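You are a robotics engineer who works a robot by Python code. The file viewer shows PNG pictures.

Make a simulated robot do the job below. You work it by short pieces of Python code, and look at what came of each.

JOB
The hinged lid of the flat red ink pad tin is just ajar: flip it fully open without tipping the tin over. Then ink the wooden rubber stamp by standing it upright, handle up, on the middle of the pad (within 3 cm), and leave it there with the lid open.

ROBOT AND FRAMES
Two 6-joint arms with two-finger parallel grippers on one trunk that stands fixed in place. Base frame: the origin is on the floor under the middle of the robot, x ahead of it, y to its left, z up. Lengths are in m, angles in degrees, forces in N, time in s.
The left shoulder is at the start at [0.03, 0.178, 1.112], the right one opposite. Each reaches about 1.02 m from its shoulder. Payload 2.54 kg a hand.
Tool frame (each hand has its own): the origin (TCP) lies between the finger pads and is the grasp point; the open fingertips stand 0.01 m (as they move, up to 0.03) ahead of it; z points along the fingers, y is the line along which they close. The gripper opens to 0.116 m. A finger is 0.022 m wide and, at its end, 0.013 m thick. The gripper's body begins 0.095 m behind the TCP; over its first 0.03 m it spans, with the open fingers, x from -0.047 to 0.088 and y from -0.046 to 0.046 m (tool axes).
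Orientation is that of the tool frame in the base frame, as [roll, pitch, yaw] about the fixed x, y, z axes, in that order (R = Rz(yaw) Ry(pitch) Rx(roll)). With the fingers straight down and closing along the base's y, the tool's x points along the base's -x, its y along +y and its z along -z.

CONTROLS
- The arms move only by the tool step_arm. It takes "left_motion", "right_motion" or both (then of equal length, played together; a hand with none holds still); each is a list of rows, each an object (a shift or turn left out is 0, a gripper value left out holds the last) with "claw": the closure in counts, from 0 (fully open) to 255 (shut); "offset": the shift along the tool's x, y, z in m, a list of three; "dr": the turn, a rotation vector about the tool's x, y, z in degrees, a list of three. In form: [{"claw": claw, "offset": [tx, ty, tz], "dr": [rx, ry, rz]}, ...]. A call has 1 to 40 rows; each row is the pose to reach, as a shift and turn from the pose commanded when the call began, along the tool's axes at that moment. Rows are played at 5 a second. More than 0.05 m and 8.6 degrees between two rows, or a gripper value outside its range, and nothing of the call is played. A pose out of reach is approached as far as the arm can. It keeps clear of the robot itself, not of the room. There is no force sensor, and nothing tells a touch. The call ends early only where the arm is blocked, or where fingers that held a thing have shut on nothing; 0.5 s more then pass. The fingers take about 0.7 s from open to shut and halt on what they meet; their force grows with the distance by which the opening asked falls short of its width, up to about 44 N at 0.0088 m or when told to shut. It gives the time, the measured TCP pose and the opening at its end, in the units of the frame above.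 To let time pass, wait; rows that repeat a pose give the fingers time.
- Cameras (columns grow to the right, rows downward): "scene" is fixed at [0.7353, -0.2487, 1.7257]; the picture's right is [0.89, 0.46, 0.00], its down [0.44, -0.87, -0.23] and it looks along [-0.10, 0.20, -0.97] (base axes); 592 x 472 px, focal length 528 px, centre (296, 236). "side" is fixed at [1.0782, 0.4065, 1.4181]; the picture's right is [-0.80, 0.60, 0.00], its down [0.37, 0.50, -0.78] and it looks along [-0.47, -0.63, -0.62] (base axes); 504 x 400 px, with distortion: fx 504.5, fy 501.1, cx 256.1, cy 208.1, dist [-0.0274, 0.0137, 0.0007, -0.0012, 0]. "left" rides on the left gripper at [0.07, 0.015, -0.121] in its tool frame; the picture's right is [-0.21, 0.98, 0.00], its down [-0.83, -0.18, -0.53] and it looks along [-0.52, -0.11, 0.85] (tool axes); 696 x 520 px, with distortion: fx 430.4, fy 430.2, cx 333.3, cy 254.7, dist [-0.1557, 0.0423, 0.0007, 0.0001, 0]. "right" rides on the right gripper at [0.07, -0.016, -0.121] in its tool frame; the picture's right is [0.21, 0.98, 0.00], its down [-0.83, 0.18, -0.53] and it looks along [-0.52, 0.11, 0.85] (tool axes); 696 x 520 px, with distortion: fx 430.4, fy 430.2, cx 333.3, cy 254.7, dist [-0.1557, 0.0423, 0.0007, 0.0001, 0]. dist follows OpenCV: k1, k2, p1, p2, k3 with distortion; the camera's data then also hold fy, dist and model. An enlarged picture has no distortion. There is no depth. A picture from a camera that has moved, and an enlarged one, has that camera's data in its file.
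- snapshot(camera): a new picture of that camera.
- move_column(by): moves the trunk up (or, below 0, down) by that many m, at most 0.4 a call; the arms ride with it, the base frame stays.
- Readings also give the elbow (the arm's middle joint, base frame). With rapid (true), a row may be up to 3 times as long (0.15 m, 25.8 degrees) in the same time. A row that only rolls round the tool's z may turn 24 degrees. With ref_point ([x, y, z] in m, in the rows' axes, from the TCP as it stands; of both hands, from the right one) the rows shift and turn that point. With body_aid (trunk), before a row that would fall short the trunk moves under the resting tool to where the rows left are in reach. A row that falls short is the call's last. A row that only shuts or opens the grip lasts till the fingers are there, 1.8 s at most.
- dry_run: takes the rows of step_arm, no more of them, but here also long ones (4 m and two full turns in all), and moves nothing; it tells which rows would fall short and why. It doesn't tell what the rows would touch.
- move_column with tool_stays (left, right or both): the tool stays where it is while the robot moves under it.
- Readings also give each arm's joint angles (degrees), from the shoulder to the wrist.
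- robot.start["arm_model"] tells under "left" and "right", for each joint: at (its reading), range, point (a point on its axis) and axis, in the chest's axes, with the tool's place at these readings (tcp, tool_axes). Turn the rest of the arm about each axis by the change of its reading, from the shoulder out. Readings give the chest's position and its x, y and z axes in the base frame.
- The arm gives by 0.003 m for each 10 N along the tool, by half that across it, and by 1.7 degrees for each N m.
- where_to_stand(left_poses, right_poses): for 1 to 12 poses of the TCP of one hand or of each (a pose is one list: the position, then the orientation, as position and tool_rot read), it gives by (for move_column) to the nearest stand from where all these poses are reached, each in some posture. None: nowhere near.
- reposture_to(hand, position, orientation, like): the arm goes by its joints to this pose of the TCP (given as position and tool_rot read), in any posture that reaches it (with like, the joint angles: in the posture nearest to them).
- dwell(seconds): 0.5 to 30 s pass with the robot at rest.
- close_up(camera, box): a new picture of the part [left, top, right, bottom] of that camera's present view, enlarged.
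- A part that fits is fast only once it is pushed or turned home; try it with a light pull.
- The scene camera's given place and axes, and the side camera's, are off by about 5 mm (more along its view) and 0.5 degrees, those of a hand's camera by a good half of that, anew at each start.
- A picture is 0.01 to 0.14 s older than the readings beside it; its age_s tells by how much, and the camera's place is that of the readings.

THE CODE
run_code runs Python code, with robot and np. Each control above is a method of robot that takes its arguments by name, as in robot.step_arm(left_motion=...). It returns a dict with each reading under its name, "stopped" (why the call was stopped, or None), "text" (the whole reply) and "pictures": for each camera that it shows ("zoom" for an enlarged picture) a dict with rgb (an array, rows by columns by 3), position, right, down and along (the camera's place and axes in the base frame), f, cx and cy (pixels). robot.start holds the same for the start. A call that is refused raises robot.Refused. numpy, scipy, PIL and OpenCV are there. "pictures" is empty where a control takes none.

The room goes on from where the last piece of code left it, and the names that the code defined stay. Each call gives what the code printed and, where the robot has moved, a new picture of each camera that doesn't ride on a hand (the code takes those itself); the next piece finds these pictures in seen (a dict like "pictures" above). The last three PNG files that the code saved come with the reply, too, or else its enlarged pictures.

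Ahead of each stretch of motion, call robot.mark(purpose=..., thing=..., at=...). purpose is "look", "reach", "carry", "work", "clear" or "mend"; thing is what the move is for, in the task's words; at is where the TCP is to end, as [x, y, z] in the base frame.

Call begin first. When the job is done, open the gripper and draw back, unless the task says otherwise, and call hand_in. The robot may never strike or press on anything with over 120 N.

Request:
begin()

```text
The code runs in /workdir/runs/start0.
clock: 0.0
left_position: [0.5983, 0.0998, 1.052]
left_tool_rot: [-179.9, -0.1, 179.9]
left_grip_width: 0.1161
left_joint angles: [-7.9, 28.5, 0.0, 112.2, 0.0, 89.9, 7.9]
left_elbow: [0.1958, 0.1556, 1.4209]
right_position: [0.3896, -0.2509, 1.0564]
right_tool_rot: [180.0, -0.2, -179.9]
right_grip_width: 0.1158
right_joint angles: [11.4, -3.2, 0.0, 119.6, 0.0, 89.9, -11.4]
right_elbow: [0.0111, -0.1731, 1.4639]
trunk travel left (down, up): [-0.16, 0.38]
chest position: [0.0027, -0.0004, 1.1107]
chest axes: [[1.0, -0.0002, -0.0025], [0.0002, 1.0, 0.0004], [0.0025, -0.0004, 1.0]]
at 0 s; pictures: scene, side
```

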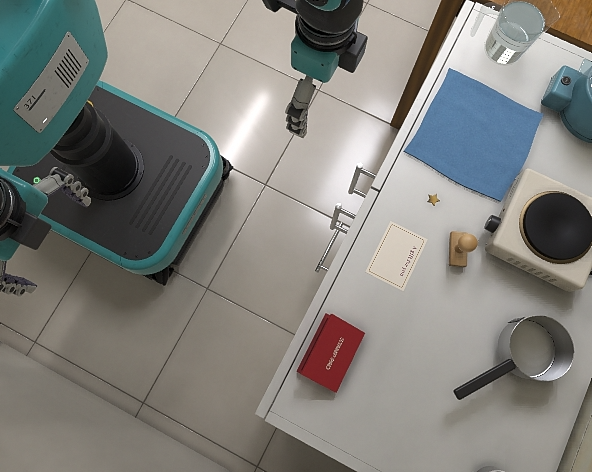

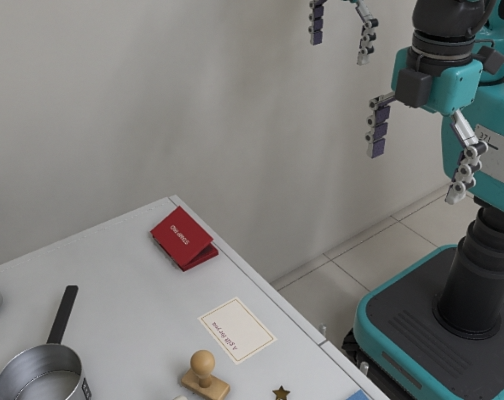

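```python
import cv2
from PIL import Image
print(robot.start.keys())
print(robot.start['text'])
print(robot.start['arm_model'])
P=robot.start['pictures']
for k,v in P.items(): print(k,{a:b for a,b in v.items() if a!='rgb'})
z1=robot.close_up(camera='scene',box=[280,300,390,400])['pictures']['zoom']
z2=robot.close_up(camera='side',box=[135,195,235,285])['pictures']['zoom']
for z in (z1,z2): print({a:b for a,b in z.items() if a!='rgb'},z['rgb'].shape)
Image.fromarray(z1['rgb']).save('z1.png');Image.fromarray(z2['rgb']).save('z2.png')
```

```text
dict_keys(['stopped', 'text', 'clock', 'left_position', 'left_tool_rot', 'left_grip_width', 'left_joint angles', 'left_elbow', 'right_position', 'right_tool_rot', 'right_grip_width', 'right_joint angles', 'right_elbow', 'trunk travel left (down, up)', 'chest position', 'chest axes', 'pictures', 'arm_model'])
clock: 0.0
left_position: [0.5983, 0.0998, 1.052]
left_tool_rot: [-179.9, -0.1, 179.9]
left_grip_width: 0.1161
left_joint angles: [-7.9, 28.5, 0.0, 112.2, 0.0, 89.9, 7.9]
left_elbow: [0.1958, 0.1556, 1.4209]
right_position: [0.3896, -0.2509, 1.0564]
right_tool_rot: [180.0, -0.2, -179.9]
right_grip_width: 0.1158
right_joint angles: [11.4, -3.2, 0.0, 119.6, 0.0, 89.9, -11.4]
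right_elbow: [0.0111, -0.1731, 1.4639]
trunk travel left (down, up): [-0.16, 0.38]
chest position: [0.0027, -0.0004, 1.1107]
chest axes: [[1.0, -0.0002, -0.0025], [0.0002, 1.0, 0.0004], [0.0025, -0.0004, 1.0]]
{'left': {'at': [-7.87, 28.48, 0.0, 112.25, -0.01, 89.91, 7.86], 'range': [[-129.0, 129.0], [-52.0, 84.0], [0.0, 0.0], [28.0, 167.0], [-164.0, 164.0], [-115.0, 115.0], [-172.0, 172.0]], 'point': [[0.0276, 0.1785, -0.1624], [0.0272, 0.1785, 0.0013], [0.0771, 0.1716, 0.0947], [0.1934, 0.1556, 0.3126], [0.493, 0.1141, 0.1897], [0.5921, 0.1005, 0.19], [0.5923, 0.1004, 0.125]], 'axis': [[-0.0025, 0.0004, 1.0], [0.0, 0.0, 0.0], [0.0, 0.0, 0.0], [0.0, 0.0, 0.0], [-0.9906, 0.1369, -0.0025], [0.1369, 0.9906, 0.0002], [-0.0041, 0.0003, 1.0]], 'slides': [False, False, False, False, False, False, False], 'tcp': [0.5931, 0.1004, -0.055], 'tool_axes': [[-1.0, 0.0002, -0.0041], [0.0002, 1.0, -0.0003], [0.0041, -0.0003, -1.0]]}, 'right': {'at': [11.44, -3.19, 0.0, 119.59, 0.01, 89.91, -11.43], 'range': [[-129.0, 129.0], [-52.0, 84.0], [0.0, 0.0], [28.0, 167.0], [-164.0, 164.0], [-115.0, 115.0], [-172.0, 172.0]], 'point': [[0.0276, -0.1778, -0.1623], [0.0272, -0.1777, 0.0014], [0.0211, -0.1765, 0.1074], [0.007, -0.1737, 0.3545], [0.2856, -0.2301, 0.194], [0.3836, -0.2499, 0.1943], [0.3839, -0.2499, 0.1293]], 'axis': [[0.0025, -0.0004, -1.0], [0.0, 0.0, 0.0], [0.0, 0.0, 0.0], [0.0, 0.0, 0.0], [0.9801, -0.1983, 0.0025], [0.1983, 0.9801, 0.0004], [0.0041, -0.0005, -1.0]], 'slides': [False, False, False, False, False, False, False], 'tcp': [0.3846, -0.25, -0.0507], 'tool_axes': [[-1.0, 0.0002, -0.0041], [0.0002, 1.0, -0.0005], [0.0041, -0.0005, -1.0]]}}
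scene {'position': array([ 0.7353, -0.2487,  1.7257]), 'right': array([0.8905, 0.455 , 0.    ]), 'down': array([ 0.4431, -0.8672, -0.2271]), 'along': array([-0.1033,  0.2022, -0.9739]), 'f': 527.5, 'cx': 296.0, 'cy': 236.0, 'age_s': 0.043}
right {'position': array([ 0.3202, -0.267 ,  1.1775]), 'right': array([-2.131e-01,  9.770e-01,  5.000e-04]), 'down': array([0.827 , 0.1802, 0.5325]), 'along': array([ 0.5202,  0.1138, -0.8464]), 'f': 430.4, 'cx': 333.3, 'cy': 254.7, 'fy': 430.2, 'dist': array([-1.557e-01,  4.230e-02,  7.000e-04,  1.000e-04,  0.000e+00]), 'model': 'radial', 'age_s': 0.046}
left {'position': array([0.5277, 0.1164, 1.1733]), 'right': array([ 0.2156,  0.9765, -0.0016]), 'down': array([ 0.8265, -0.1816,  0.533 ]), 'along': array([ 0.5201, -0.1162, -0.8462]), 'f': 430.4, 'cx': 333.3, 'cy': 254.7, 'fy': 430.2, 'dist': array([-1.557e-01,  4.230e-02,  7.000e-04,  1.000e-04,  0.000e+00]), 'model': 'radial', 'age_s': 0.034}
side {'position': array([1.0782, 0.4065, 1.4181]), 'right': array([-0.8027,  0.5964,  0.    ]), 'down': array([ 0.3708,  0.499 , -0.7833]), 'along': array([-0.4671, -0.6287, -0.6217]), 'f': 504.5, 'cx': 256.1, 'cy': 208.1, 'fy': 501.1, 'dist': array([-0.0274,  0.0137,  0.0007, -0.0012,  0.    ]), 'model': 'radial', 'age_s': 0.037}
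{'position': array([ 0.7353, -0.2487,  1.7257]), 'right': array([0.8905, 0.455 , 0.    ]), 'down': array([ 0.4431, -0.8672, -0.2271]), 'along': array([-0.1033,  0.2022, -0.9739]), 'f': 2489.6, 'cx': 111.9, 'cy': -302.1, 'age_s': 0.043} (472, 592, 3)
{'position': array([1.0782, 0.4065, 1.4181]), 'right': array([-0.8027,  0.5964,  0.    ]), 'down': array([ 0.3708,  0.499 , -0.7833]), 'along': array([-0.4671, -0.6287, -0.6217]), 'f': 2200.4, 'cx': 562.1, 'cy': 57.4, 'age_s': 0.037} (396, 504, 3)
at 0 s; pictures: z1.png, z2.png
```

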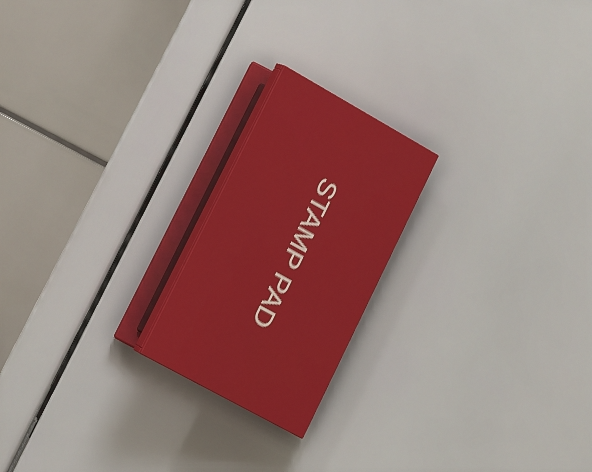

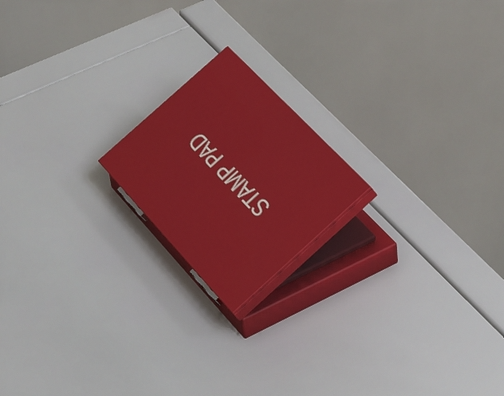

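```python
from scipy.spatial.transform import Rotation as Rot
np.set_printoptions(precision=4,suppress=True)
def ray(c,u,v):
    fx=c['f'];fy=c.get('fy',fx)
    if 'dist' in c and c['dist'] is not None:
        K=np.array([[fx,0,c['cx']],[0,fy,c['cy']],[0,0,1.]])
        x,y=cv2.undistortPointsIter(np.array([[[u,v]]],float),K,np.array(c['dist']),None,None,(3,50,1e-9))[0,0]
    else: x=(u-c['cx'])/fx;y=(v-c['cy'])/fy
    d=np.array(c['along'])+x*np.array(c['right'])+y*np.array(c['down'])
    return np.array(c['position']),d/np.linalg.norm(d)
def tri(*obs):
    A=np.zeros((3,3));b=np.zeros(3);R=[]
    for c,u,v in obs:
        o,d=ray(c,u,v);M=np.eye(3)-np.outer(d,d);A+=M;b+=M@o;R.append((o,M))
    p=np.linalg.solve(A,b)
    return p,[round(float(np.linalg.norm(M@(p-o))),4) for o,M in R]
def onz(c,u,v,z):
    o,d=ray(c,u,v);return o+d*(z-o[2])/d[2]
def proj(c,p):
    q=np.array(p)-c['position'];q=np.array([q@c['right'],q@c['down'],q@c['along']])
    fx=c['f'];fy=c.get('fy',fx)
    K=np.array([[fx,0,c['cx']],[0,fy,c['cy']],[0,0,1.]])
    return cv2.projectPoints(q[None],np.zeros(3),np.zeros(3),K,np.array(c.get('dist',np.zeros(5))))[0][0,0]
for n,a,b in [('lid hinge +y',(438,156),(237,312)),('lid hinge -y',(303,438),(99,161)),('lid front +y',(282,66),(371,187)),('lid front -y',(141,350),(226,46)),('base front +y top',(253,62),(396,243))]:
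    print(n,tri((z1,*a),(z2,*b)))
z3=robot.close_up(camera='scene',box=[425,215,505,280])['pictures']['zoom']
z4=robot.close_up(camera='side',box=[165,335,245,400])['pictures']['zoom']
def up(a,s=2): return cv2.resize(a,None,fx=s,fy=s,interpolation=cv2.INTER_CUBIC)
Image.fromarray(z3['rgb']).save('z3.png');Image.fromarray(z4['rgb']).save('z4.png')
Image.fromarray(np.hstack([P['left']['rgb'],P['right']['rgb']])).save('hands.png')
```

```text
lid hinge +y (array([ 0.8192, -0.1559,  0.8111]), [0.0017, 0.0017])
lid hinge -y (array([ 0.8199, -0.2667,  0.8115]), [0.0003, 0.0003])
lid front +y (array([ 0.7548, -0.1561,  0.8415]), [0.0009, 0.0009])
lid front -y (array([ 0.7554, -0.2656,  0.8433]), [0.0004, 0.0004])
base front +y top (array([ 0.7453, -0.1558,  0.8063]), [0.001, 0.001])
at 0 s; pictures: z3.png, z4.png, hands.png
```

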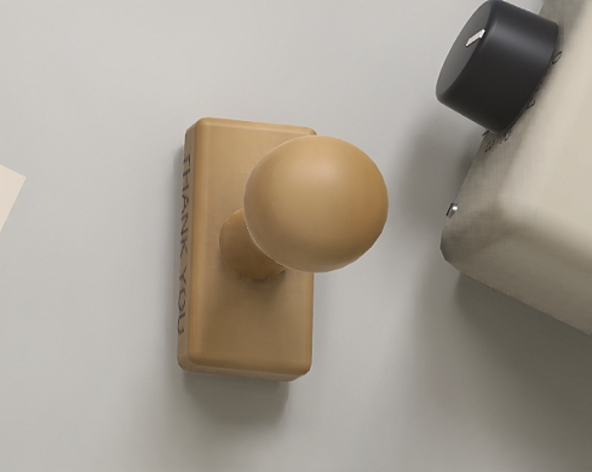

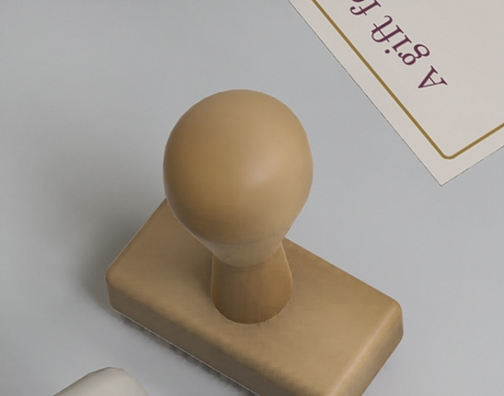

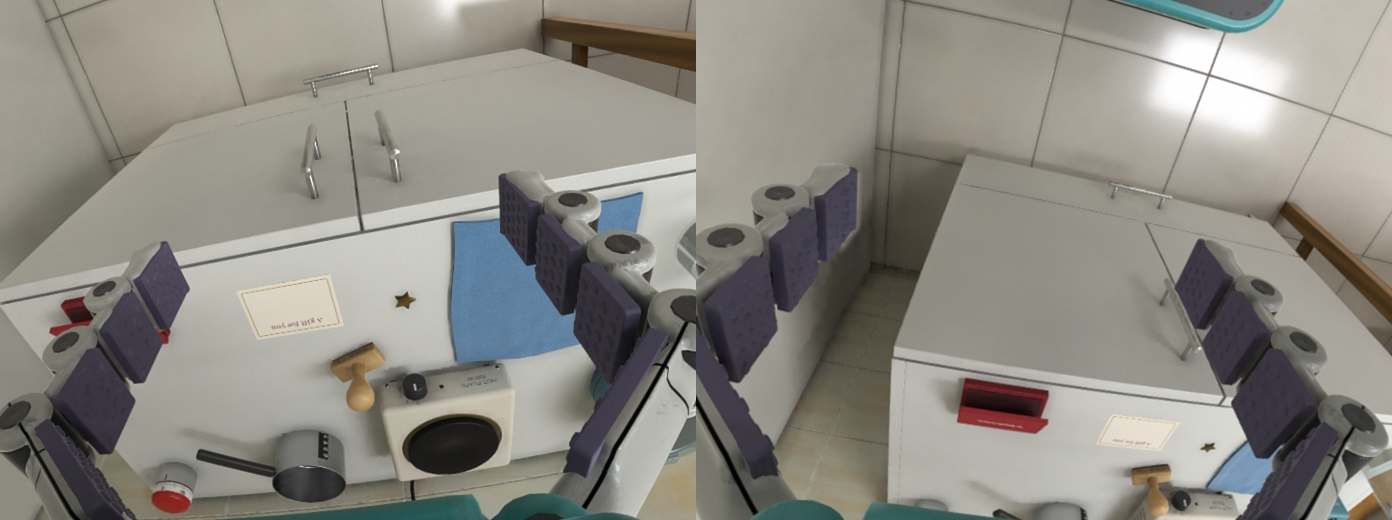

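```python
z5=robot.close_up(camera='right',box=[250,360,370,450])['pictures']['zoom']
z6=robot.close_up(camera='left',box=[300,330,420,420])['pictures']['zoom']
z7=robot.close_up(camera='side',box=[145,205,229,275])['pictures']['zoom']
Image.fromarray(z5['rgb']).save('z5.png');Image.fromarray(z6['rgb']).save('z6.png');Image.fromarray(up(z7['rgb'])).save('z7.png')
for z in (z5,z6,z7): print({a:b for a,b in z.items() if a!='rgb'},z['rgb'].shape)
```

```text
{'position': array([ 0.3202, -0.267 ,  1.1775]), 'right': array([-0.2131,  0.977 ,  0.0005]), 'down': array([0.827 , 0.1802, 0.5325]), 'along': array([ 0.5202,  0.1138, -0.8464]), 'f': 2304.9, 'cx': 478.0, 'cy': -569.6, 'age_s': 0.046} (517, 696, 3)
{'position': array([0.5277, 0.1164, 1.1733]), 'right': array([ 0.2156,  0.9765, -0.0016]), 'down': array([ 0.8265, -0.1816,  0.533 ]), 'along': array([ 0.5201, -0.1162, -0.8462]), 'f': 2354.9, 'cx': 197.1, 'cy': -414.3, 'age_s': 0.034} (517, 696, 3)
{'position': array([1.0782, 0.4065, 1.4181]), 'right': array([-0.8027,  0.5964,  0.    ]), 'down': array([ 0.3708,  0.499 , -0.7833]), 'along': array([-0.4671, -0.6287, -0.6217]), 'f': 2827.8, 'cx': 639.3, 'cy': 17.7, 'age_s': 0.037} (396, 504, 3)
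at 0 s; pictures: z5.png, z6.png, z7.png
```

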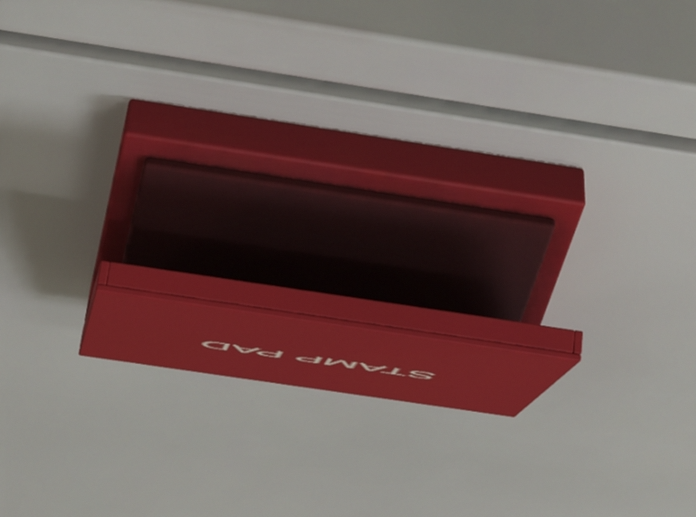

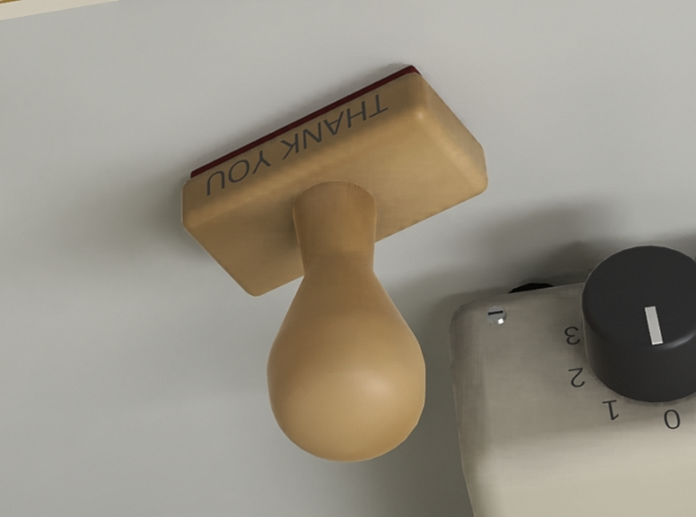

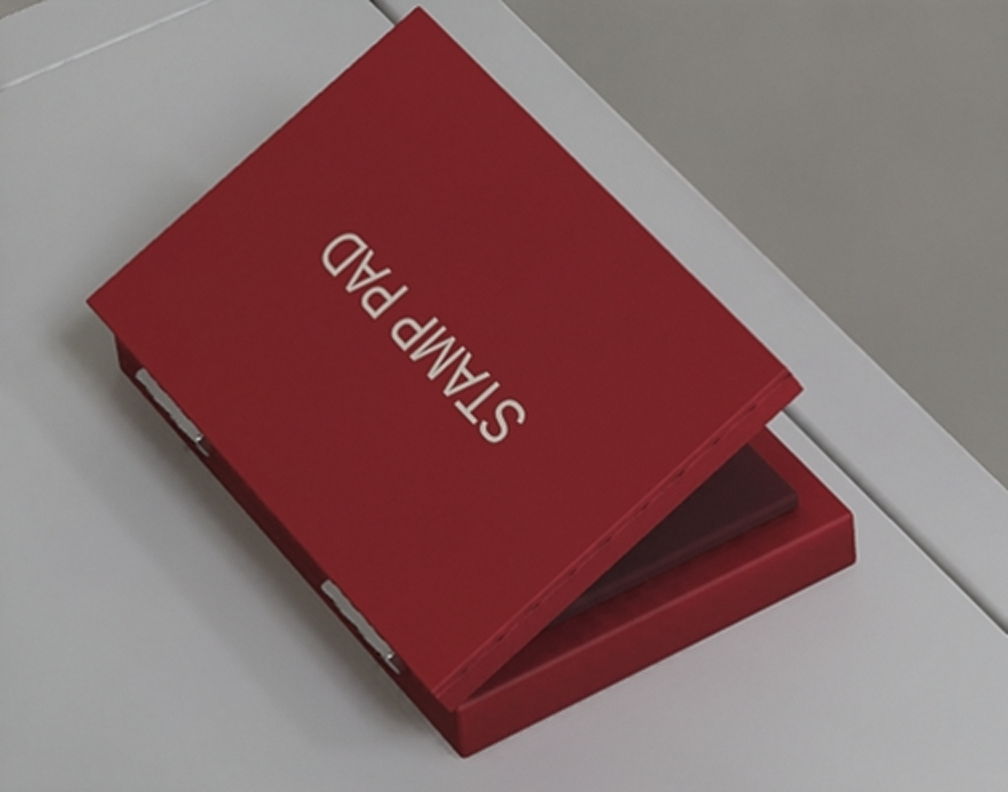

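```python
def s7(u,v): return (z7,(u-.5)/2,(v-.5)/2)
pts={
'lid top hinge +y':[(z1,438,156),s7(436,694),(z5,514,416)],
'lid top hinge -y':[(z1,303,438),s7(87,301),(z5,80,354)],
'lid top front +y':[(z1,284,66),s7(789,371),(z5,581,355)],
'lid top front -y':[(z1,142,351),s7(418,6),(z5,97,285)],
'lid low front +y':[(z1,277,64),s7(803,390),(z5,582,332)],
'base front +y top':[(z1,253,62),s7(853,513),(z5,585,203)],
'base front -y top':[(z1,114,337),(z5,123,131)],
'base front +y bot':[s7(857,561),(z5,583,169)],
'pad front +y top':[(z1,262,83),s7(796,493),(z5,554,221)],
}
for n,o in pts.items():
    print(n,tri(*o))
    if len(o)==3: print('      sc+hand',tri(o[0],o[2]),' side+hand',tri(o[1],o[2]))
print('ball',tri((z3,316,203),(z4,238,165),(z6,346,380)))
print('ball',tri((z3,316,203),(z4,238,165)),tri((z3,316,203),(z6,346,380)),tri((z4,238,165),(z6,346,380)))
z8=robot.close_up(camera='scene',box=[355,205,455,295])['pictures']['zoom']
z9=robot.close_up(camera='side',box=[190,290,300,400])['pictures']['zoom']
z10=robot.close_up(camera='left',box=[225,255,425,360])['pictures']['zoom']
z11=robot.close_up(camera='right',box=[390,400,530,520])['pictures']['zoom']
def pad(a,h=520,w=700):
    o=np.zeros((h,w,3),np.uint8);o[:a.shape[0],:a.shape[1]]=a;return o
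Image.fromarray(np.vstack([np.hstack([pad(z8['rgb']),pad(z9['rgb'])]),np.hstack([pad(z10['rgb']),pad(z11['rgb'])])])).save('card.png')
```

```text
lid top hinge +y (array([ 0.8212, -0.1518,  0.8184]), [0.0056, 0.0026, 0.0045])
      sc+hand (array([ 0.8189, -0.1535,  0.8233]), [0.0044, 0.0044])  side+hand (array([ 0.8229, -0.1476,  0.8198]), [0.0005, 0.0005])
lid top hinge -y (array([ 0.8213, -0.2616,  0.8184]), [0.0054, 0.0017, 0.0046])
      sc+hand (array([ 0.8191, -0.262 ,  0.8222]), [0.0047, 0.0047])  side+hand (array([ 0.8231, -0.2575,  0.8195]), [0.0004, 0.0004])
lid top front +y (array([ 0.7566, -0.1517,  0.8476]), [0.0051, 0.0018, 0.0043])
      sc+hand (array([ 0.7551, -0.1529,  0.851 ]), [0.0044, 0.0044])  side+hand (array([ 0.7581, -0.1478,  0.8488]), [0.0002, 0.0002])
lid top front -y (array([ 0.7567, -0.2613,  0.8479]), [0.0044, 0.0011, 0.0041])
      sc+hand (array([ 0.7552, -0.2614,  0.8502]), [0.0041, 0.0041])  side+hand (array([ 0.7582, -0.258 ,  0.8486]), [0.001, 0.001])
lid low front +y (array([ 0.7544, -0.1517,  0.8429]), [0.0052, 0.002, 0.0043])
      sc+hand (array([ 0.7527, -0.153 ,  0.8468]), [0.0043, 0.0043])  side+hand (array([ 0.7561, -0.1477,  0.8441]), [0.0001, 0.0001])
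base front +y top (array([ 0.747 , -0.1517,  0.8131]), [0.0054, 0.002, 0.0044])
      sc+hand (array([ 0.7453, -0.1531,  0.8173]), [0.0044, 0.0044])  side+hand (array([ 0.7486, -0.1477,  0.8143]), [0.0002, 0.0002])
base front -y top (array([ 0.745 , -0.2619,  0.8162]), [0.0045, 0.0045])
base front +y bot (array([ 0.7486, -0.1477,  0.8042]), [0.0, 0.0])
pad front +y top (array([ 0.753 , -0.1579,  0.8154]), [0.0047, 0.0014, 0.0041])
      sc+hand (array([ 0.7516, -0.1587,  0.8184]), [0.0041, 0.0041])  side+hand (array([ 0.7543, -0.1543,  0.8164]), [0.0006, 0.0006])
ball (array([0.9066, 0.0576, 0.8593]), [0.0054, 0.0018, 0.0052])
ball (array([0.9052, 0.0543, 0.8549]), [0.002, 0.002]) (array([0.909 , 0.0576, 0.8569]), [0.0051, 0.0051]) (array([0.906 , 0.0618, 0.8636]), [0.0009, 0.0009])
at 0 s; pictures: card.png
```

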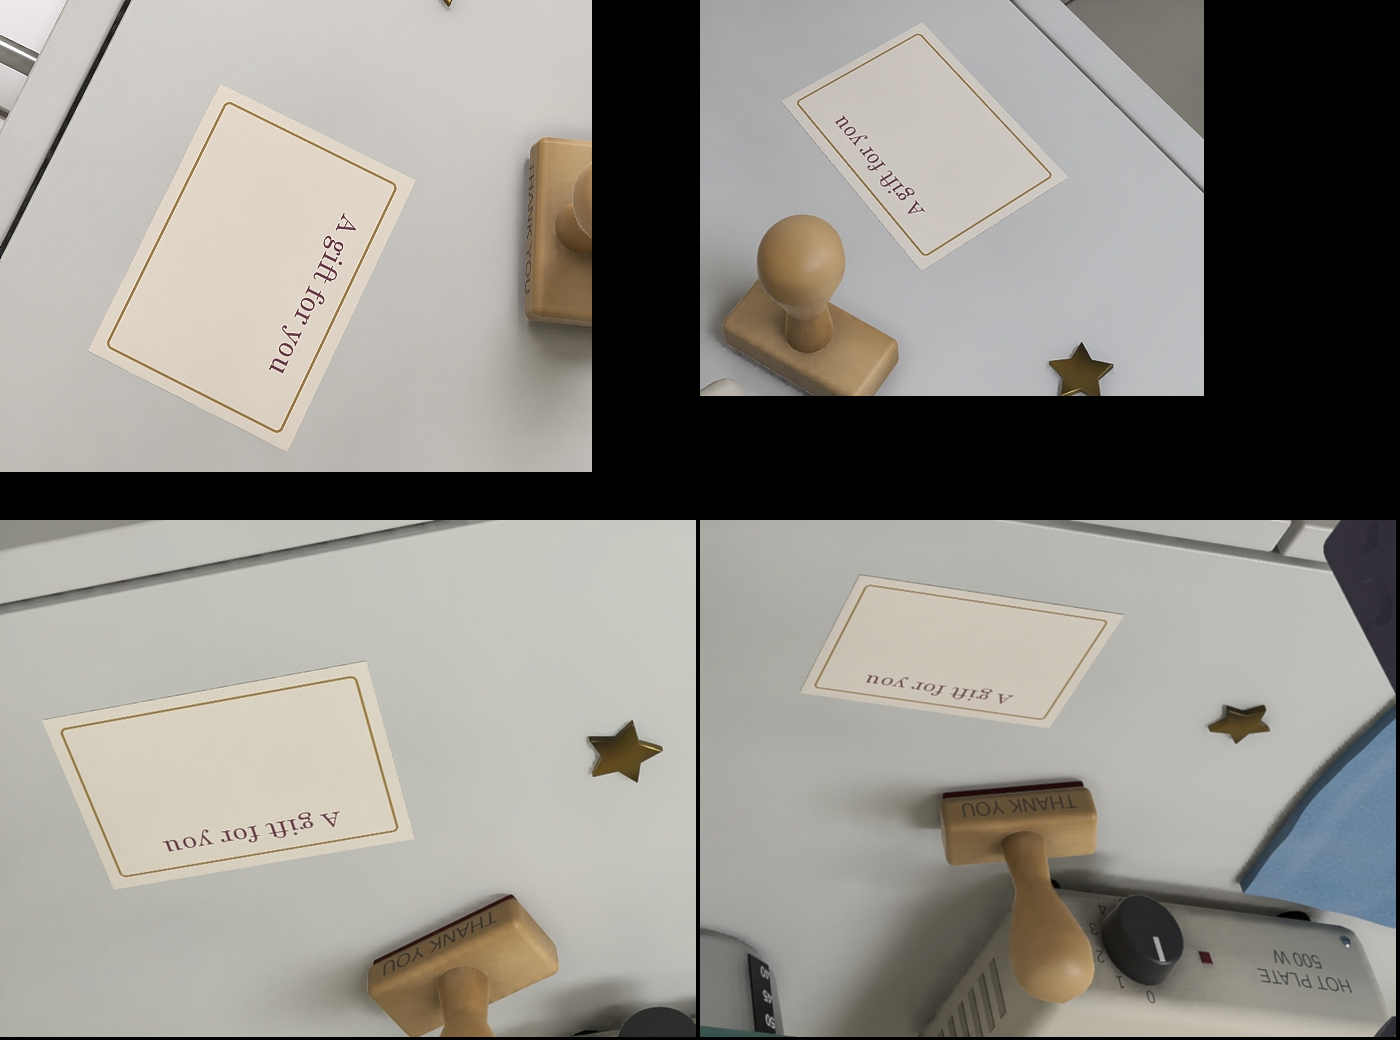

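```python
from scipy.optimize import least_squares
for z,n in [(z1,'scene'),(z3,'scene'),(z8,'scene'),(z2,'side'),(z4,'side'),(z7,'side'),(z9,'side'),(z5,'right'),(z11,'right'),(z6,'left'),(z10,'left')]: z['name']=n
for k in P: P[k]['name']=k
pts['ball']=[(z3,316,203),(z4,238,165),(z6,346,380)]
pts['card front +y']=[(z8,220,84),(z9,368,177),(z10,367,141),(z11,425,95)]
pts['card back +y']=[(z8,416,180),(z9,222,270),(z10,414,319),(z11,349,208)]
pts['card back -y']=[(z8,287,451),(z9,81,101),(z10,114,369),(z11,100,173)]
pts['card front -y']=[(z8,88,350),(z9,222,22),(z10,43,200),(z11,160,55)]
names=['scene','side','left','right']
def corr(c,X=None):
    X=CAL if X is None else X
    x=X[names.index(c['name'])*6:][:6]
    M=np.array([c['right'],c['down'],c['along']]).T
    M2=M@Rot.from_rotvec(x[3:]).as_matrix()
    d=dict(c);d['position']=np.array(c['position'])+M@x[:3];d['right'],d['down'],d['along']=M2.T
    return d
def BA(pts,extra=None):
    keys=list(pts)
    x0=np.concatenate([np.zeros(24)]+[tri(*pts[k])[0] for k in keys])
    sig=np.concatenate([[.003,.003,.005]+[np.radians(.3)]*3]*2+[[.0018,.0018,.003]+[np.radians(.18)]*3]*2)
    def f(x):
        r=list(x[:24]/sig)
        Q={k:x[24+3*i:27+3*i] for i,k in enumerate(keys)}
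        for k in keys:
            for c,u,v in pts[k]:
                r+=list((proj(corr(c,x),Q[k])-[u,v])/c['f']/0.0008)
        if extra: r+=extra(Q)
        return np.array(r)
    s=least_squares(f,x0,x_scale=0.003)
    cov=np.linalg.inv(s.jac.T@s.jac);sd=np.sqrt(np.diag(cov))
    print('cost',s.cost,len(s.fun));print(s.x[:24].reshape(4,6)/sig.reshape(4,6))
    Q={k:s.x[24+3*i:27+3*i] for i,k in enumerate(keys)}
    for i,k in enumerate(keys): print(k,Q[k],sd[24+3*i:27+3*i])
    return s.x[:24],Q
def ex(Q):
    c=[Q[k][2] for k in Q if k.startswith('card')]
    return [(a-c[0])/0.0003 for a in c[1:]]+[(Q['base front +y bot'][2]-c[0])/0.0008]
CAL,Q=BA(pts,ex)
```

```text
cost 8.590583905704506 116
[[ 0.5736 -0.7961 -0.1069  0.9176  0.9222 -0.7978]
 [-0.4866  0.3265  0.4922 -0.5523  0.3797  1.0098]
 [-0.2357  0.0485 -0.5261 -0.0423 -0.0326  0.5678]
 [-0.1375 -0.2472  0.0866  0.7953 -0.1564 -1.0136]]
lid top hinge +y [ 0.8233 -0.1474  0.817 ] [0.0023 0.0016 0.0027]
lid top hinge -y [ 0.8231 -0.2573  0.8169] [0.0023 0.0018 0.0027]
lid top front +y [ 0.7587 -0.1473  0.8457] [0.0021 0.0016 0.0025]
lid top front -y [ 0.7584 -0.2573  0.8457] [0.0022 0.0018 0.0026]
lid low front +y [ 0.7566 -0.1473  0.8411] [0.0021 0.0016 0.0026]
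base front +y top [ 0.7491 -0.1473  0.8111] [0.0021 0.0016 0.0027]
base front -y top [ 0.7484 -0.2575  0.8109] [0.0022 0.0018 0.0028]
base front +y bot [ 0.7492 -0.1473  0.801 ] [0.0021 0.0016 0.0027]
pad front +y top [ 0.7549 -0.1535  0.8131] [0.0021 0.0016 0.0027]
ball [0.9078 0.0614 0.8624] [0.0023 0.0016 0.0024]
card front +y [0.7795 0.0564 0.8012] [0.0021 0.0016 0.0027]
card back +y [0.8536 0.0559 0.8012] [0.0023 0.0016 0.0027]
card back -y [ 0.8535 -0.0493  0.8012] [0.0023 0.0016 0.0027]
card front -y [ 0.7793 -0.049   0.8012] [0.0021 0.0015 0.0027]
at 0 s; pictures: none, as the robot has not moved
```

```python
state=dict(robot.start)
def upd(r):
    for k,v in r.items():
        if k not in('pictures',): state[k]=v
    return r
def cur(h): return np.array(state[h+'_position'],float),Rot.from_euler('xyz',state[h+'_tool_rot'],degrees=True)
def ori(a,yaw=0):
    a=np.radians(a)
    M=np.array([[-np.sin(a),0,-np.cos(a)],[0,1,0],[np.cos(a),0,-np.sin(a)]]).T
    return Rot.from_euler('z',yaw,degrees=True)*Rot.from_matrix(M)
def rows(h,poses):
    p0,R0=cur(h);out=[]
    for t in poses:
        r={'offset':[float(x) for x in R0.inv().apply(np.array(t[0])-p0)],'dr':[float(x) for x in (R0.inv()*t[1]).as_rotvec(degrees=True)]}
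        if len(t)>2 and t[2] is not None: r['claw']=int(round(t[2]))
        out.append(r)
    return out
print(robot.dry_run(right_motion=rows('right',[([.69,-.202,.86],ori(40)),([.73,-.202,.845],ori(40)),([.79,-.202,.89],ori(55)),([.83,-.202,.88],ori(60)),([.87,-.202,.845],ori(60))]))['text'])
for a in (45,50,55,60):
    print(a,robot.dry_run(left_motion=rows('left',[([.85,.061,.93],ori(a)),([.90,.061,.87],ori(a)),([.88,.05,.95],ori(a)),([.78,-.2,.95],ori(a,-25)),([.78,-.2,.88],ori(a,-25))]))['text'])
za=robot.close_up(camera='side',box=[350,80,504,215])['pictures']['zoom'];za['name']='side'
zb=robot.close_up(camera='scene',box=[255,70,345,145])['pictures']['zoom'];zb['name']='scene'
Image.fromarray(up(za['rgb'])).save('za.png');Image.fromarray(zb['rgb']).save('zb.png')
```

```text
every row is in reach
45 every row is in reach
50 every row is in reach
55 every row is in reach
60 every row is in reach
at 0 s; pictures: scene, side, za.png, zb.png
```

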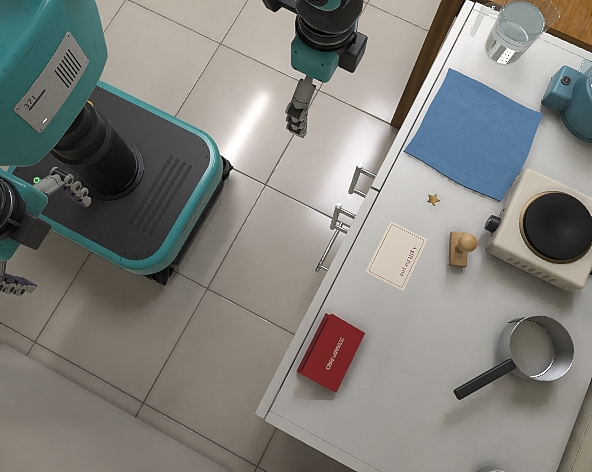

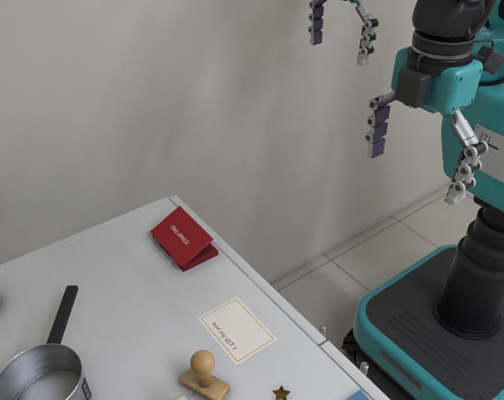

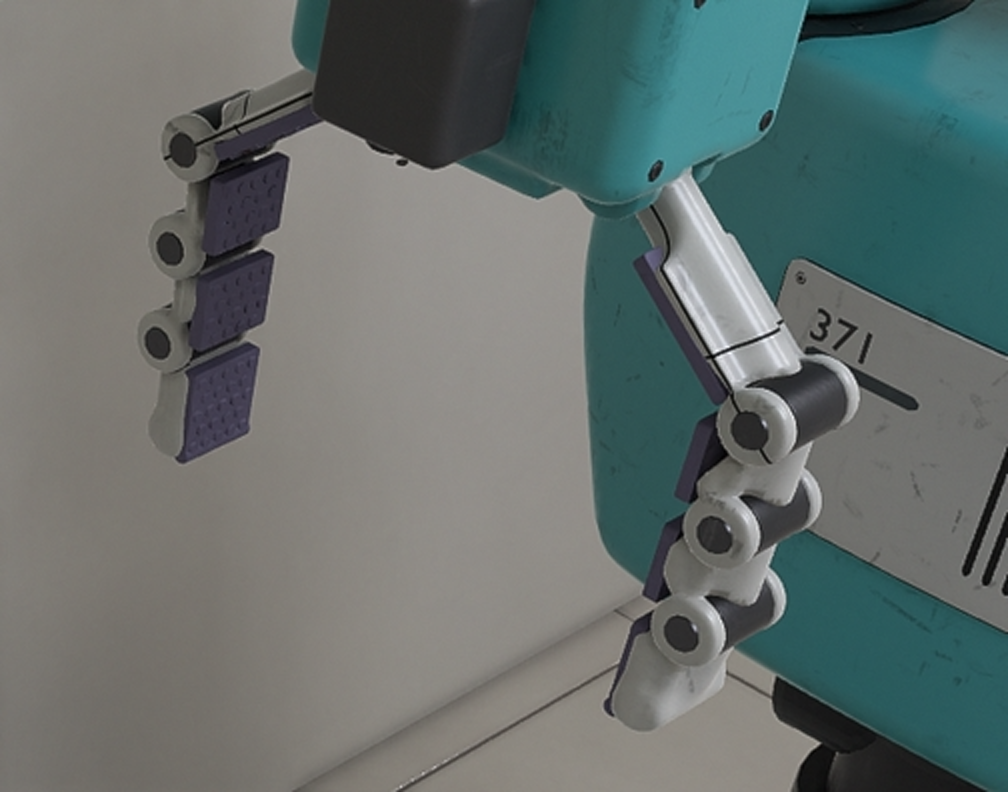

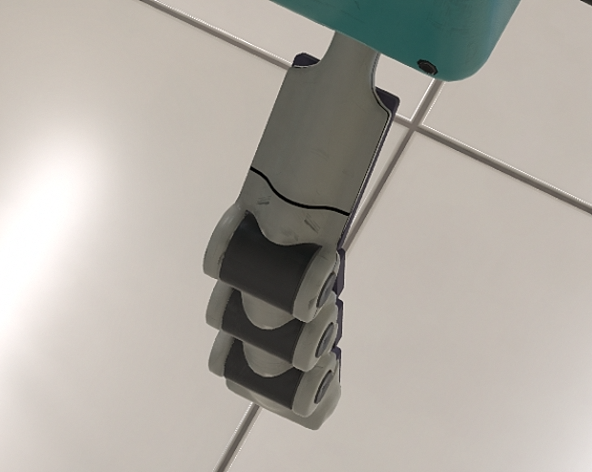

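```python
from scipy.spatial.transform import Slerp
def ease(n): 
    t=np.arange(1,n+1)/n;return 0.5-0.5*np.cos(np.pi*t)
def bez(C,s):
    C=[np.array(c,float) for c in C]
    while len(C)>1: C=[(1-s)*a+s*b for a,b in zip(C[:-1],C[1:])]
    return C[0]
def sl(R0,R1,s): return R0*Rot.from_rotvec((R0.inv()*R1).as_rotvec()*min(1,max(0,s)))
p0,R0=cur('right')
YT=-0.2023
p1=np.array([.705,YT,.846])
poses=[(bez([p0,[.60,YT,.885],p1],s),sl(R0,ori(40),s*1.05),255*min(1,s*1.5)) for s in ease(14)]
robot.mark(purpose='reach',thing='hinged lid of the red ink pad tin',at=list(map(float,p1)))
r=upd(robot.step_arm(right_motion=rows('right',poses)));print(r['text'])
def shot(cam):
    z=robot.snapshot(camera=cam)['pictures'][cam];z['name']=cam;return z
def zoom(cam,box):
    z=robot.close_up(camera=cam,box=[int(b) for b in box])['pictures']['zoom'];z['name']=cam;return z
h1=shot('right');a1=zoom('scene',[255,295,380,395]);b1=zoom('side',[140,170,280,280])
Image.fromarray(up(h1['rgb'])).save('h.png');Image.fromarray(up(a1['rgb'])).save('a.png');Image.fromarray(up(b1['rgb'])).save('b.png')
```

```text
clock: 4.0
left_position: [0.598, 0.0999, 1.0524]
left_tool_rot: [-179.9, -0.1, 179.9]
left_grip_width: 0.1161
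left_joint angles: [-7.9, 28.3, 0.0, 112.2, 0.0, 89.9, 7.9]
left_elbow: [0.1977, 0.1518, 1.4244]
right_position: [0.705, -0.2029, 0.8506]
right_tool_rot: [-179.9, 50.1, 180.0]
right_grip_width: 0.0
right_joint angles: [2.7, 53.7, 0.0, 162.3, 3.1, 39.7, -4.1]
right_elbow: [0.3142, -0.1938, 1.3179]
right joints allow a turn about the tool's z of: [170.0, -170.0]
trunk travel left (down, up): [-0.16, 0.38]
chest position: [0.0033, 0.0001, 1.1107]
chest axes: [[1.0, 0.0, -0.0034], [0.0, 1.0, 0.0003], [0.0034, -0.0003, 1.0]]
at 4 s; pictures: scene, side, h.png, a.png, b.png
```

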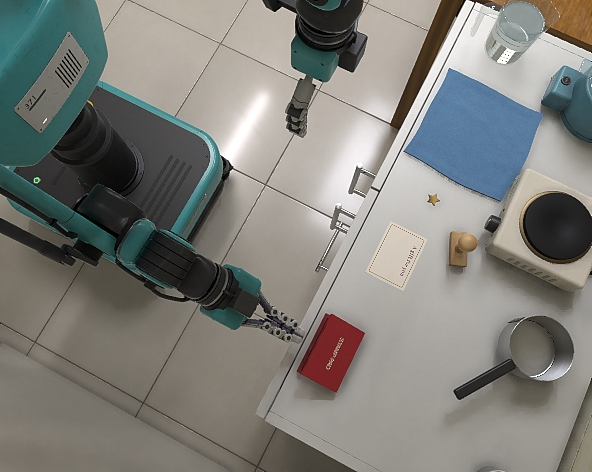

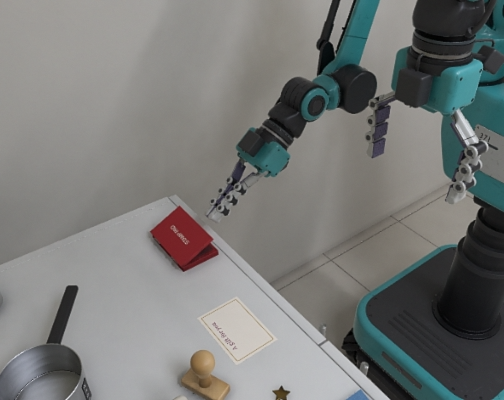

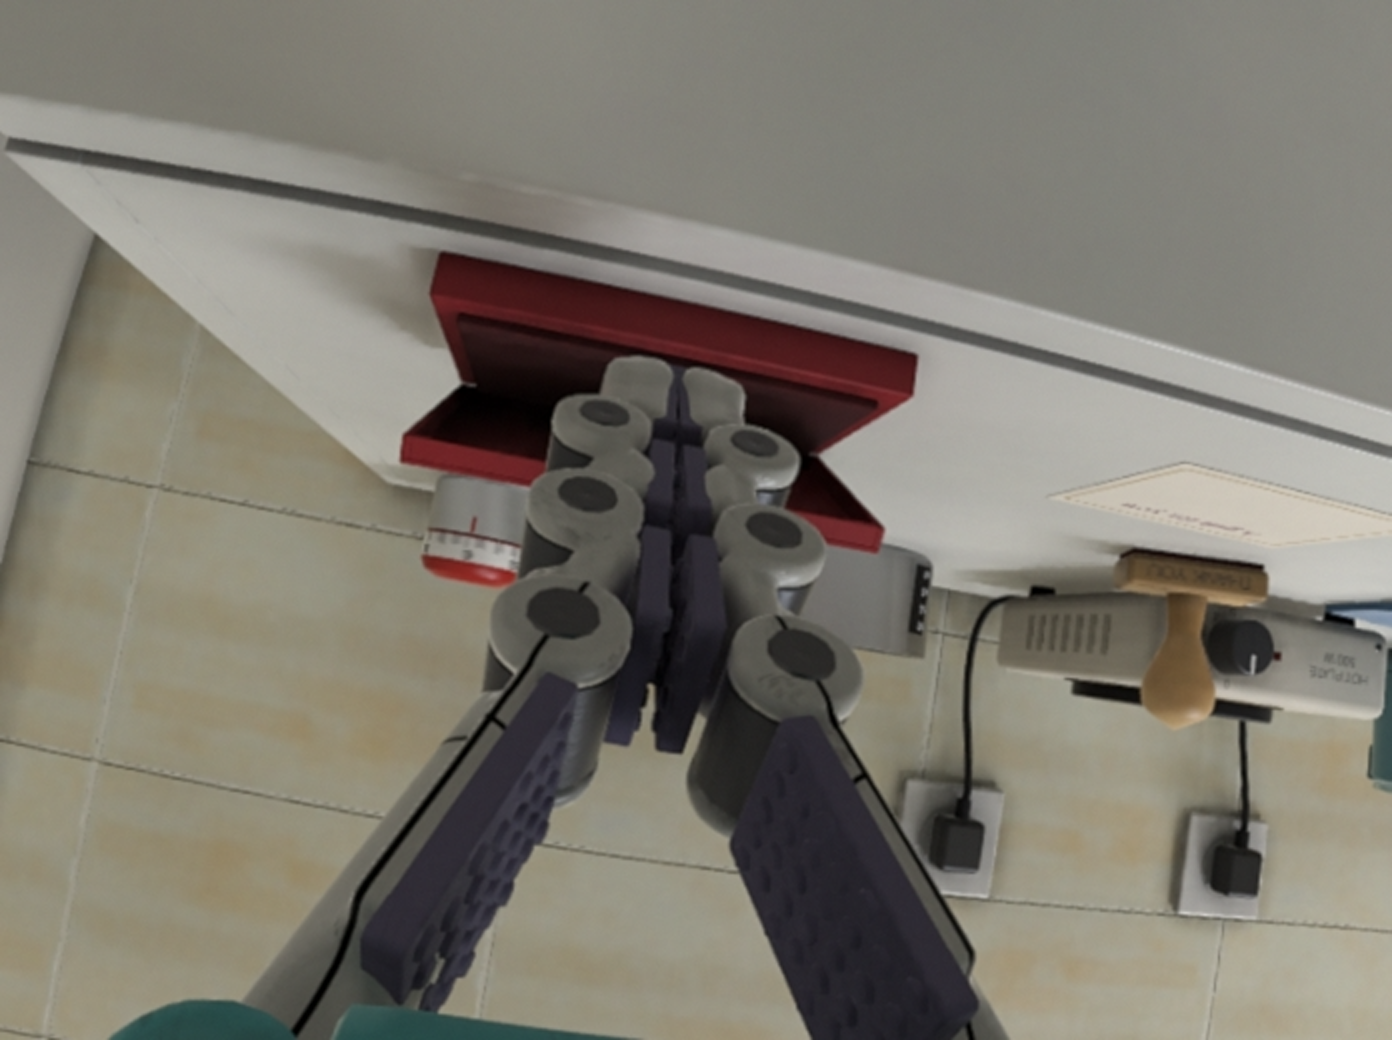

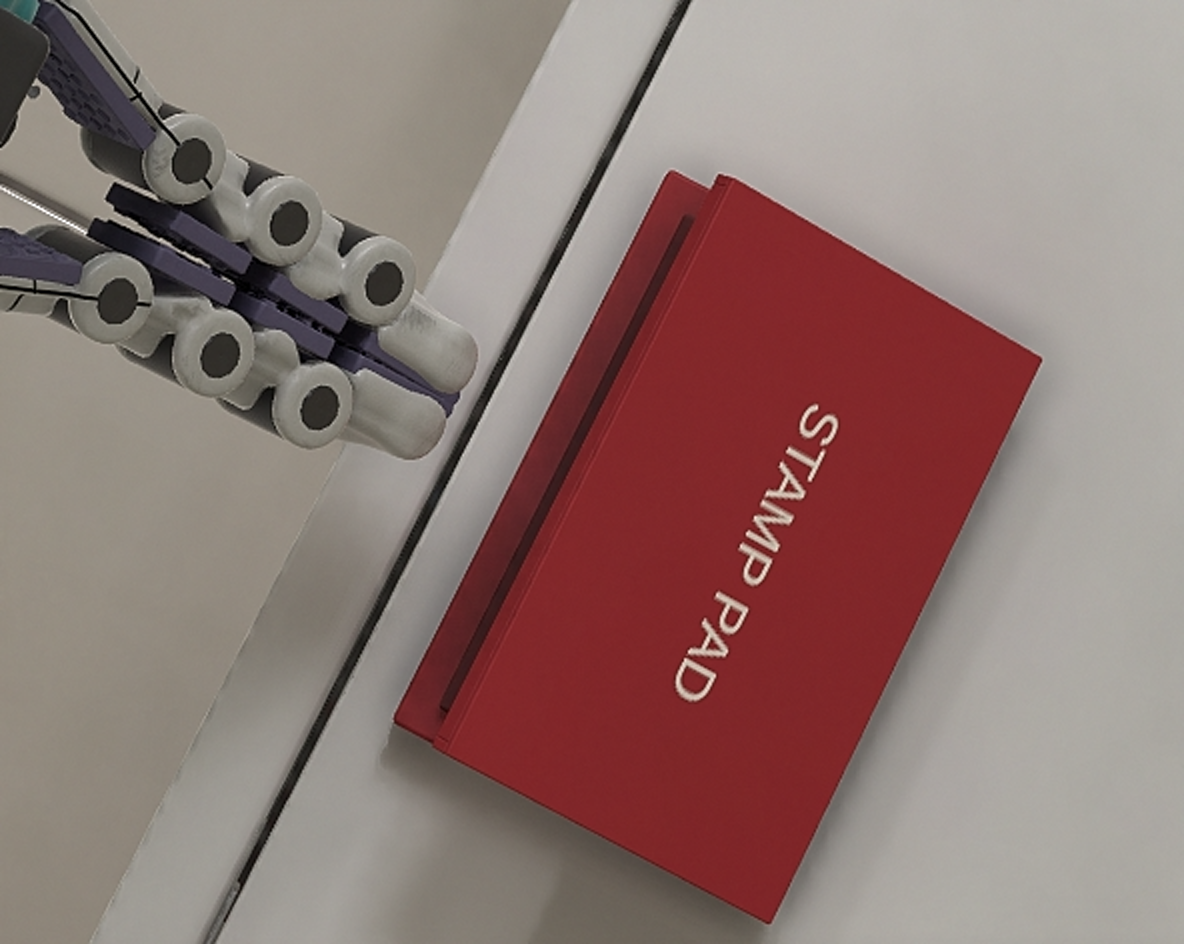

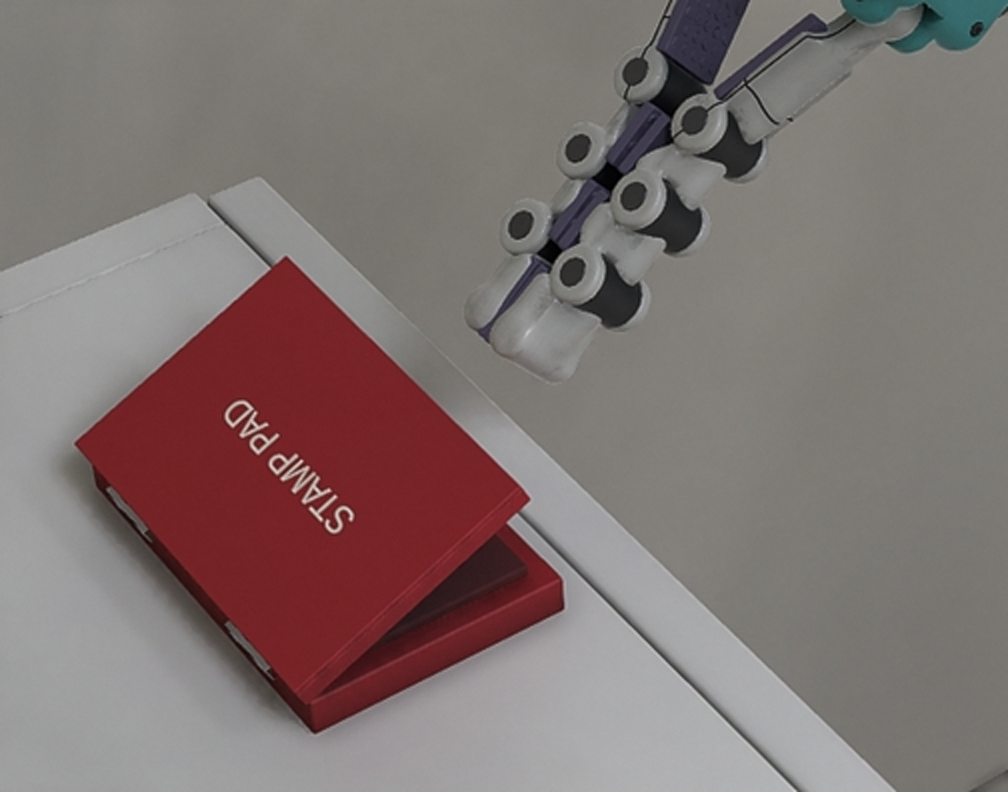

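```python
def U(c,u,v,s=2): return (c,(u+.5)/s-.5,(v+.5)/s-.5)
pts['lid top front +y'].append(U(h1,878,553))
pts['lid low front +y'].append(U(h1,884,528))
pts['lid top front -y'].append(U(h1,401,461))
pts['base front +y top'].append(U(h1,912,396))
pts['base front +y bot'].append(U(h1,917,355))
pts['base front -y top'].append(U(h1,431,294))
pts['pad front +y top'].append(U(h1,876,406))
pts['card front -y'].append(U(h1,1048,496))
pts['card front +y'].append(U(h1,1185,461))
pts['ball'].append(U(h1,1178,690))
pts['tip upper']=[U(a1,453,405),U(b1,483,335)]
pts['knuckle +y']=[U(a1,384,283),U(b1,572,273)]
pts['knuckle -y']=[U(a1,320,407),U(b1,520,225)]
pts['knuckle3 +y']=[U(a1,191,160),U(b1,694,120)]
pts['knuckle3 -y']=[U(a1,117,300),U(b1,635,72)]
pr,Rr=cur('right')
def ex2(Q):
    T={k:Rr.inv().apply(Q[k]-pr) for k in Q if k.startswith(('tip','knu'))}
    return ex(Q)+[(T['knuckle3 +y'][1]+T['knuckle3 -y'][1])/0.002]
CAL,Q=BA(pts,ex2)
for k in Q:
    if k.startswith(('tip','knu')): print(k,Rr.inv().apply(Q[k]-pr))
o,d=ray(corr(h1),*U(h1,679,366)[1:]);o=Rr.inv().apply(o-pr);d=Rr.inv().apply(d)
for x in (.009,.011): print('tip lower',o+d*(x-o[0])/d[0])
for uv in[(604,411),(754,443)]:
    o,d=ray(corr(h1),*U(h1,*uv)[1:]);o=Rr.inv().apply(o-pr);d=Rr.inv().apply(d)
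    for x in (.011,.013,.015): print('kn lower',o+d*(x-o[0])/d[0])
```

```text
cost 14661.66552901086 157
[[ -6.5237  -9.6187 -12.8129  -0.5684   5.6221  10.8148]
 [  6.0331  -1.3065   3.0295  -4.8547  -1.4636  20.5459]
 [  5.9319   9.3947  -3.9416  -1.4208  -0.5416  -3.404 ]
 [-13.7778  -0.021  -11.6766  12.5509  29.9197  47.3991]]
lid top hinge +y [ 0.8211 -0.1509  0.8116] [0.0012 0.001  0.0016]
lid top hinge -y [ 0.81   -0.2677  0.7989] [0.0013 0.0011 0.0017]
lid top front +y [ 0.7534 -0.1433  0.8488] [0.0011 0.0009 0.0014]
lid top front -y [ 0.7424 -0.2681  0.8329] [0.0012 0.001  0.0015]
lid low front +y [ 0.7516 -0.1422  0.8423] [0.0011 0.0009 0.0014]
base front +y top [ 0.7434 -0.1366  0.8071] [0.0012 0.0009 0.0015]
base front -y top [ 0.7339 -0.2634  0.7933] [0.0013 0.001  0.0016]
base front +y bot [ 0.7415 -0.135   0.7964] [0.0012 0.001  0.0015]
pad front +y top [ 0.7493 -0.1446  0.8088] [0.0012 0.0009 0.0015]
ball [0.9051 0.0807 0.8935] [0.0012 0.0011 0.0013]
card front +y [0.8134 0.0557 0.8061] [0.0012 0.0011 0.0015]
card back +y [0.8731 0.0633 0.8105] [0.0013 0.0011 0.0015]
card back -y [ 0.8676 -0.0458  0.8076] [0.0013 0.001  0.0015]
card front -y [ 0.7977 -0.0453  0.8124] [0.0011 0.001  0.0014]
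tip upper [ 0.7232 -0.203   0.831 ] [0.0013 0.0011 0.0019]
knuckle +y [ 0.7027 -0.1885  0.8475] [0.0012 0.0011 0.0018]
knuckle -y [ 0.7005 -0.2141  0.8469] [0.0013 0.0011 0.0018]
knuckle3 +y [ 0.6621 -0.1851  0.8745] [0.0013 0.0009 0.0018]
knuckle3 -y [ 0.6595 -0.2133  0.8731] [0.0013 0.001  0.0018]
tip upper [ 0.0033 -0.0001  0.0265]
knuckle +y [0.0039 0.0144 0.0002]
knuckle -y [ 0.0057 -0.0112 -0.001 ]
knuckle3 +y [ 0.0092  0.0178 -0.0483]
knuckle3 -y [ 0.0119 -0.0105 -0.0493]
tip lower [0.009  0.0039 0.0662]
tip lower [0.011  0.0026 0.0604]
kn lower [ 0.011  -0.0203  0.0263]
kn lower [ 0.013  -0.0209  0.0214]
kn lower [ 0.015  -0.0216  0.0165]
kn lower [0.011  0.0112 0.0138]
kn lower [0.013  0.0097 0.0092]
kn lower [0.015  0.0082 0.0047]
at 4 s; pictures: none, as the robot has not moved
```

```python
pts['card front -y'].pop();pts['card front +y'].pop()
pts['card back -y'].append(U(h1,1048,496));pts['card front -y'].append(U(h1,1185,461))
CAL,Q=BA(pts,ex2)
for k in Q:
    if k.startswith(('tip','knu')): print(k,Rr.inv().apply(Q[k]-pr))
o,d=ray(corr(h1),*U(h1,679,366)[1:]);o=Rr.inv().apply(o-pr);d=Rr.inv().apply(d)
for x in (.009,.011): print('tip lower',o+d*(x-o[0])/d[0])
for uv in[(604,411),(754,443)]:
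    o,d=ray(corr(h1),*U(h1,*uv)[1:]);o=Rr.inv().apply(o-pr);d=Rr.inv().apply(d)
    for x in (.011,.013,.015): print('kn lower',o+d*(x-o[0])/d[0])
```

```text
cost 22.875438947023202 157
[[ 0.6815 -0.7997  0.5659  0.8842  0.8978 -1.1822]
 [ 0.0478  1.0317  0.0707 -0.2889  0.1817  0.9849]
 [-0.0719 -0.3755  0.3095  0.4818  0.0796 -0.0613]
 [ 0.2946 -0.2819  0.782   0.7474 -0.7347 -2.3513]]
lid top hinge +y [ 0.8233 -0.1467  0.8159] [0.0012 0.001  0.0015]
lid top hinge -y [ 0.8233 -0.2563  0.8163] [0.0012 0.001  0.0016]
lid top front +y [ 0.7583 -0.1467  0.8455] [0.0011 0.0009 0.0014]
lid top front -y [ 0.7584 -0.2562  0.8457] [0.0011 0.001  0.0014]
lid low front +y [ 0.7566 -0.1467  0.8398] [0.0011 0.0009 0.0014]
base front +y top [ 0.7492 -0.147   0.8099] [0.0011 0.0009 0.0015]
base front -y top [ 0.7489 -0.2563  0.8102] [0.0012 0.001  0.0015]
base front +y bot [ 0.7494 -0.1469  0.7998] [0.0012 0.0009 0.0015]
pad front +y top [ 0.755  -0.1532  0.8122] [0.0011 0.0009 0.0015]
ball [0.9074 0.0623 0.8595] [0.0012 0.0011 0.0013]
card front +y [0.7791 0.057  0.7991] [0.0011 0.0011 0.0015]
card back +y [0.8532 0.0566 0.7991] [0.0012 0.0011 0.0015]
card back -y [ 0.853  -0.0482  0.7991] [0.0012 0.001  0.0015]
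card front -y [ 0.7792 -0.0483  0.799 ] [0.0011 0.001  0.0015]
tip upper [ 0.7329 -0.204   0.8413] [0.0012 0.0011 0.0018]
knuckle +y [ 0.7131 -0.192   0.8593] [0.0012 0.0011 0.0018]
knuckle -y [ 0.7131 -0.2156  0.8598] [0.0012 0.0011 0.0018]
knuckle3 +y [ 0.6761 -0.1905  0.8908] [0.0012 0.0009 0.0017]
knuckle3 -y [ 0.676  -0.2165  0.8907] [0.0012 0.0009 0.0017]
tip upper [-0.0108 -0.001   0.0274]
knuckle +y [-0.0119  0.0109  0.0006]
knuckle -y [-0.0122 -0.0127  0.0003]
knuckle3 +y [-0.0123  0.0123 -0.048 ]
knuckle3 -y [-0.0122 -0.0136 -0.0479]
tip lower [ 0.009  -0.0002  0.0324]
tip lower [ 0.011  -0.0006  0.0274]
kn lower [ 0.011  -0.0127  0.003 ]
kn lower [ 0.013  -0.0128 -0.0011]
kn lower [ 0.015  -0.0129 -0.0053]
kn lower [0.011  0.0114 0.0025]
kn lower [ 0.013   0.0105 -0.0016]
kn lower [ 0.015   0.0096 -0.0057]
at 4 s; pictures: none, as the robot has not moved
```

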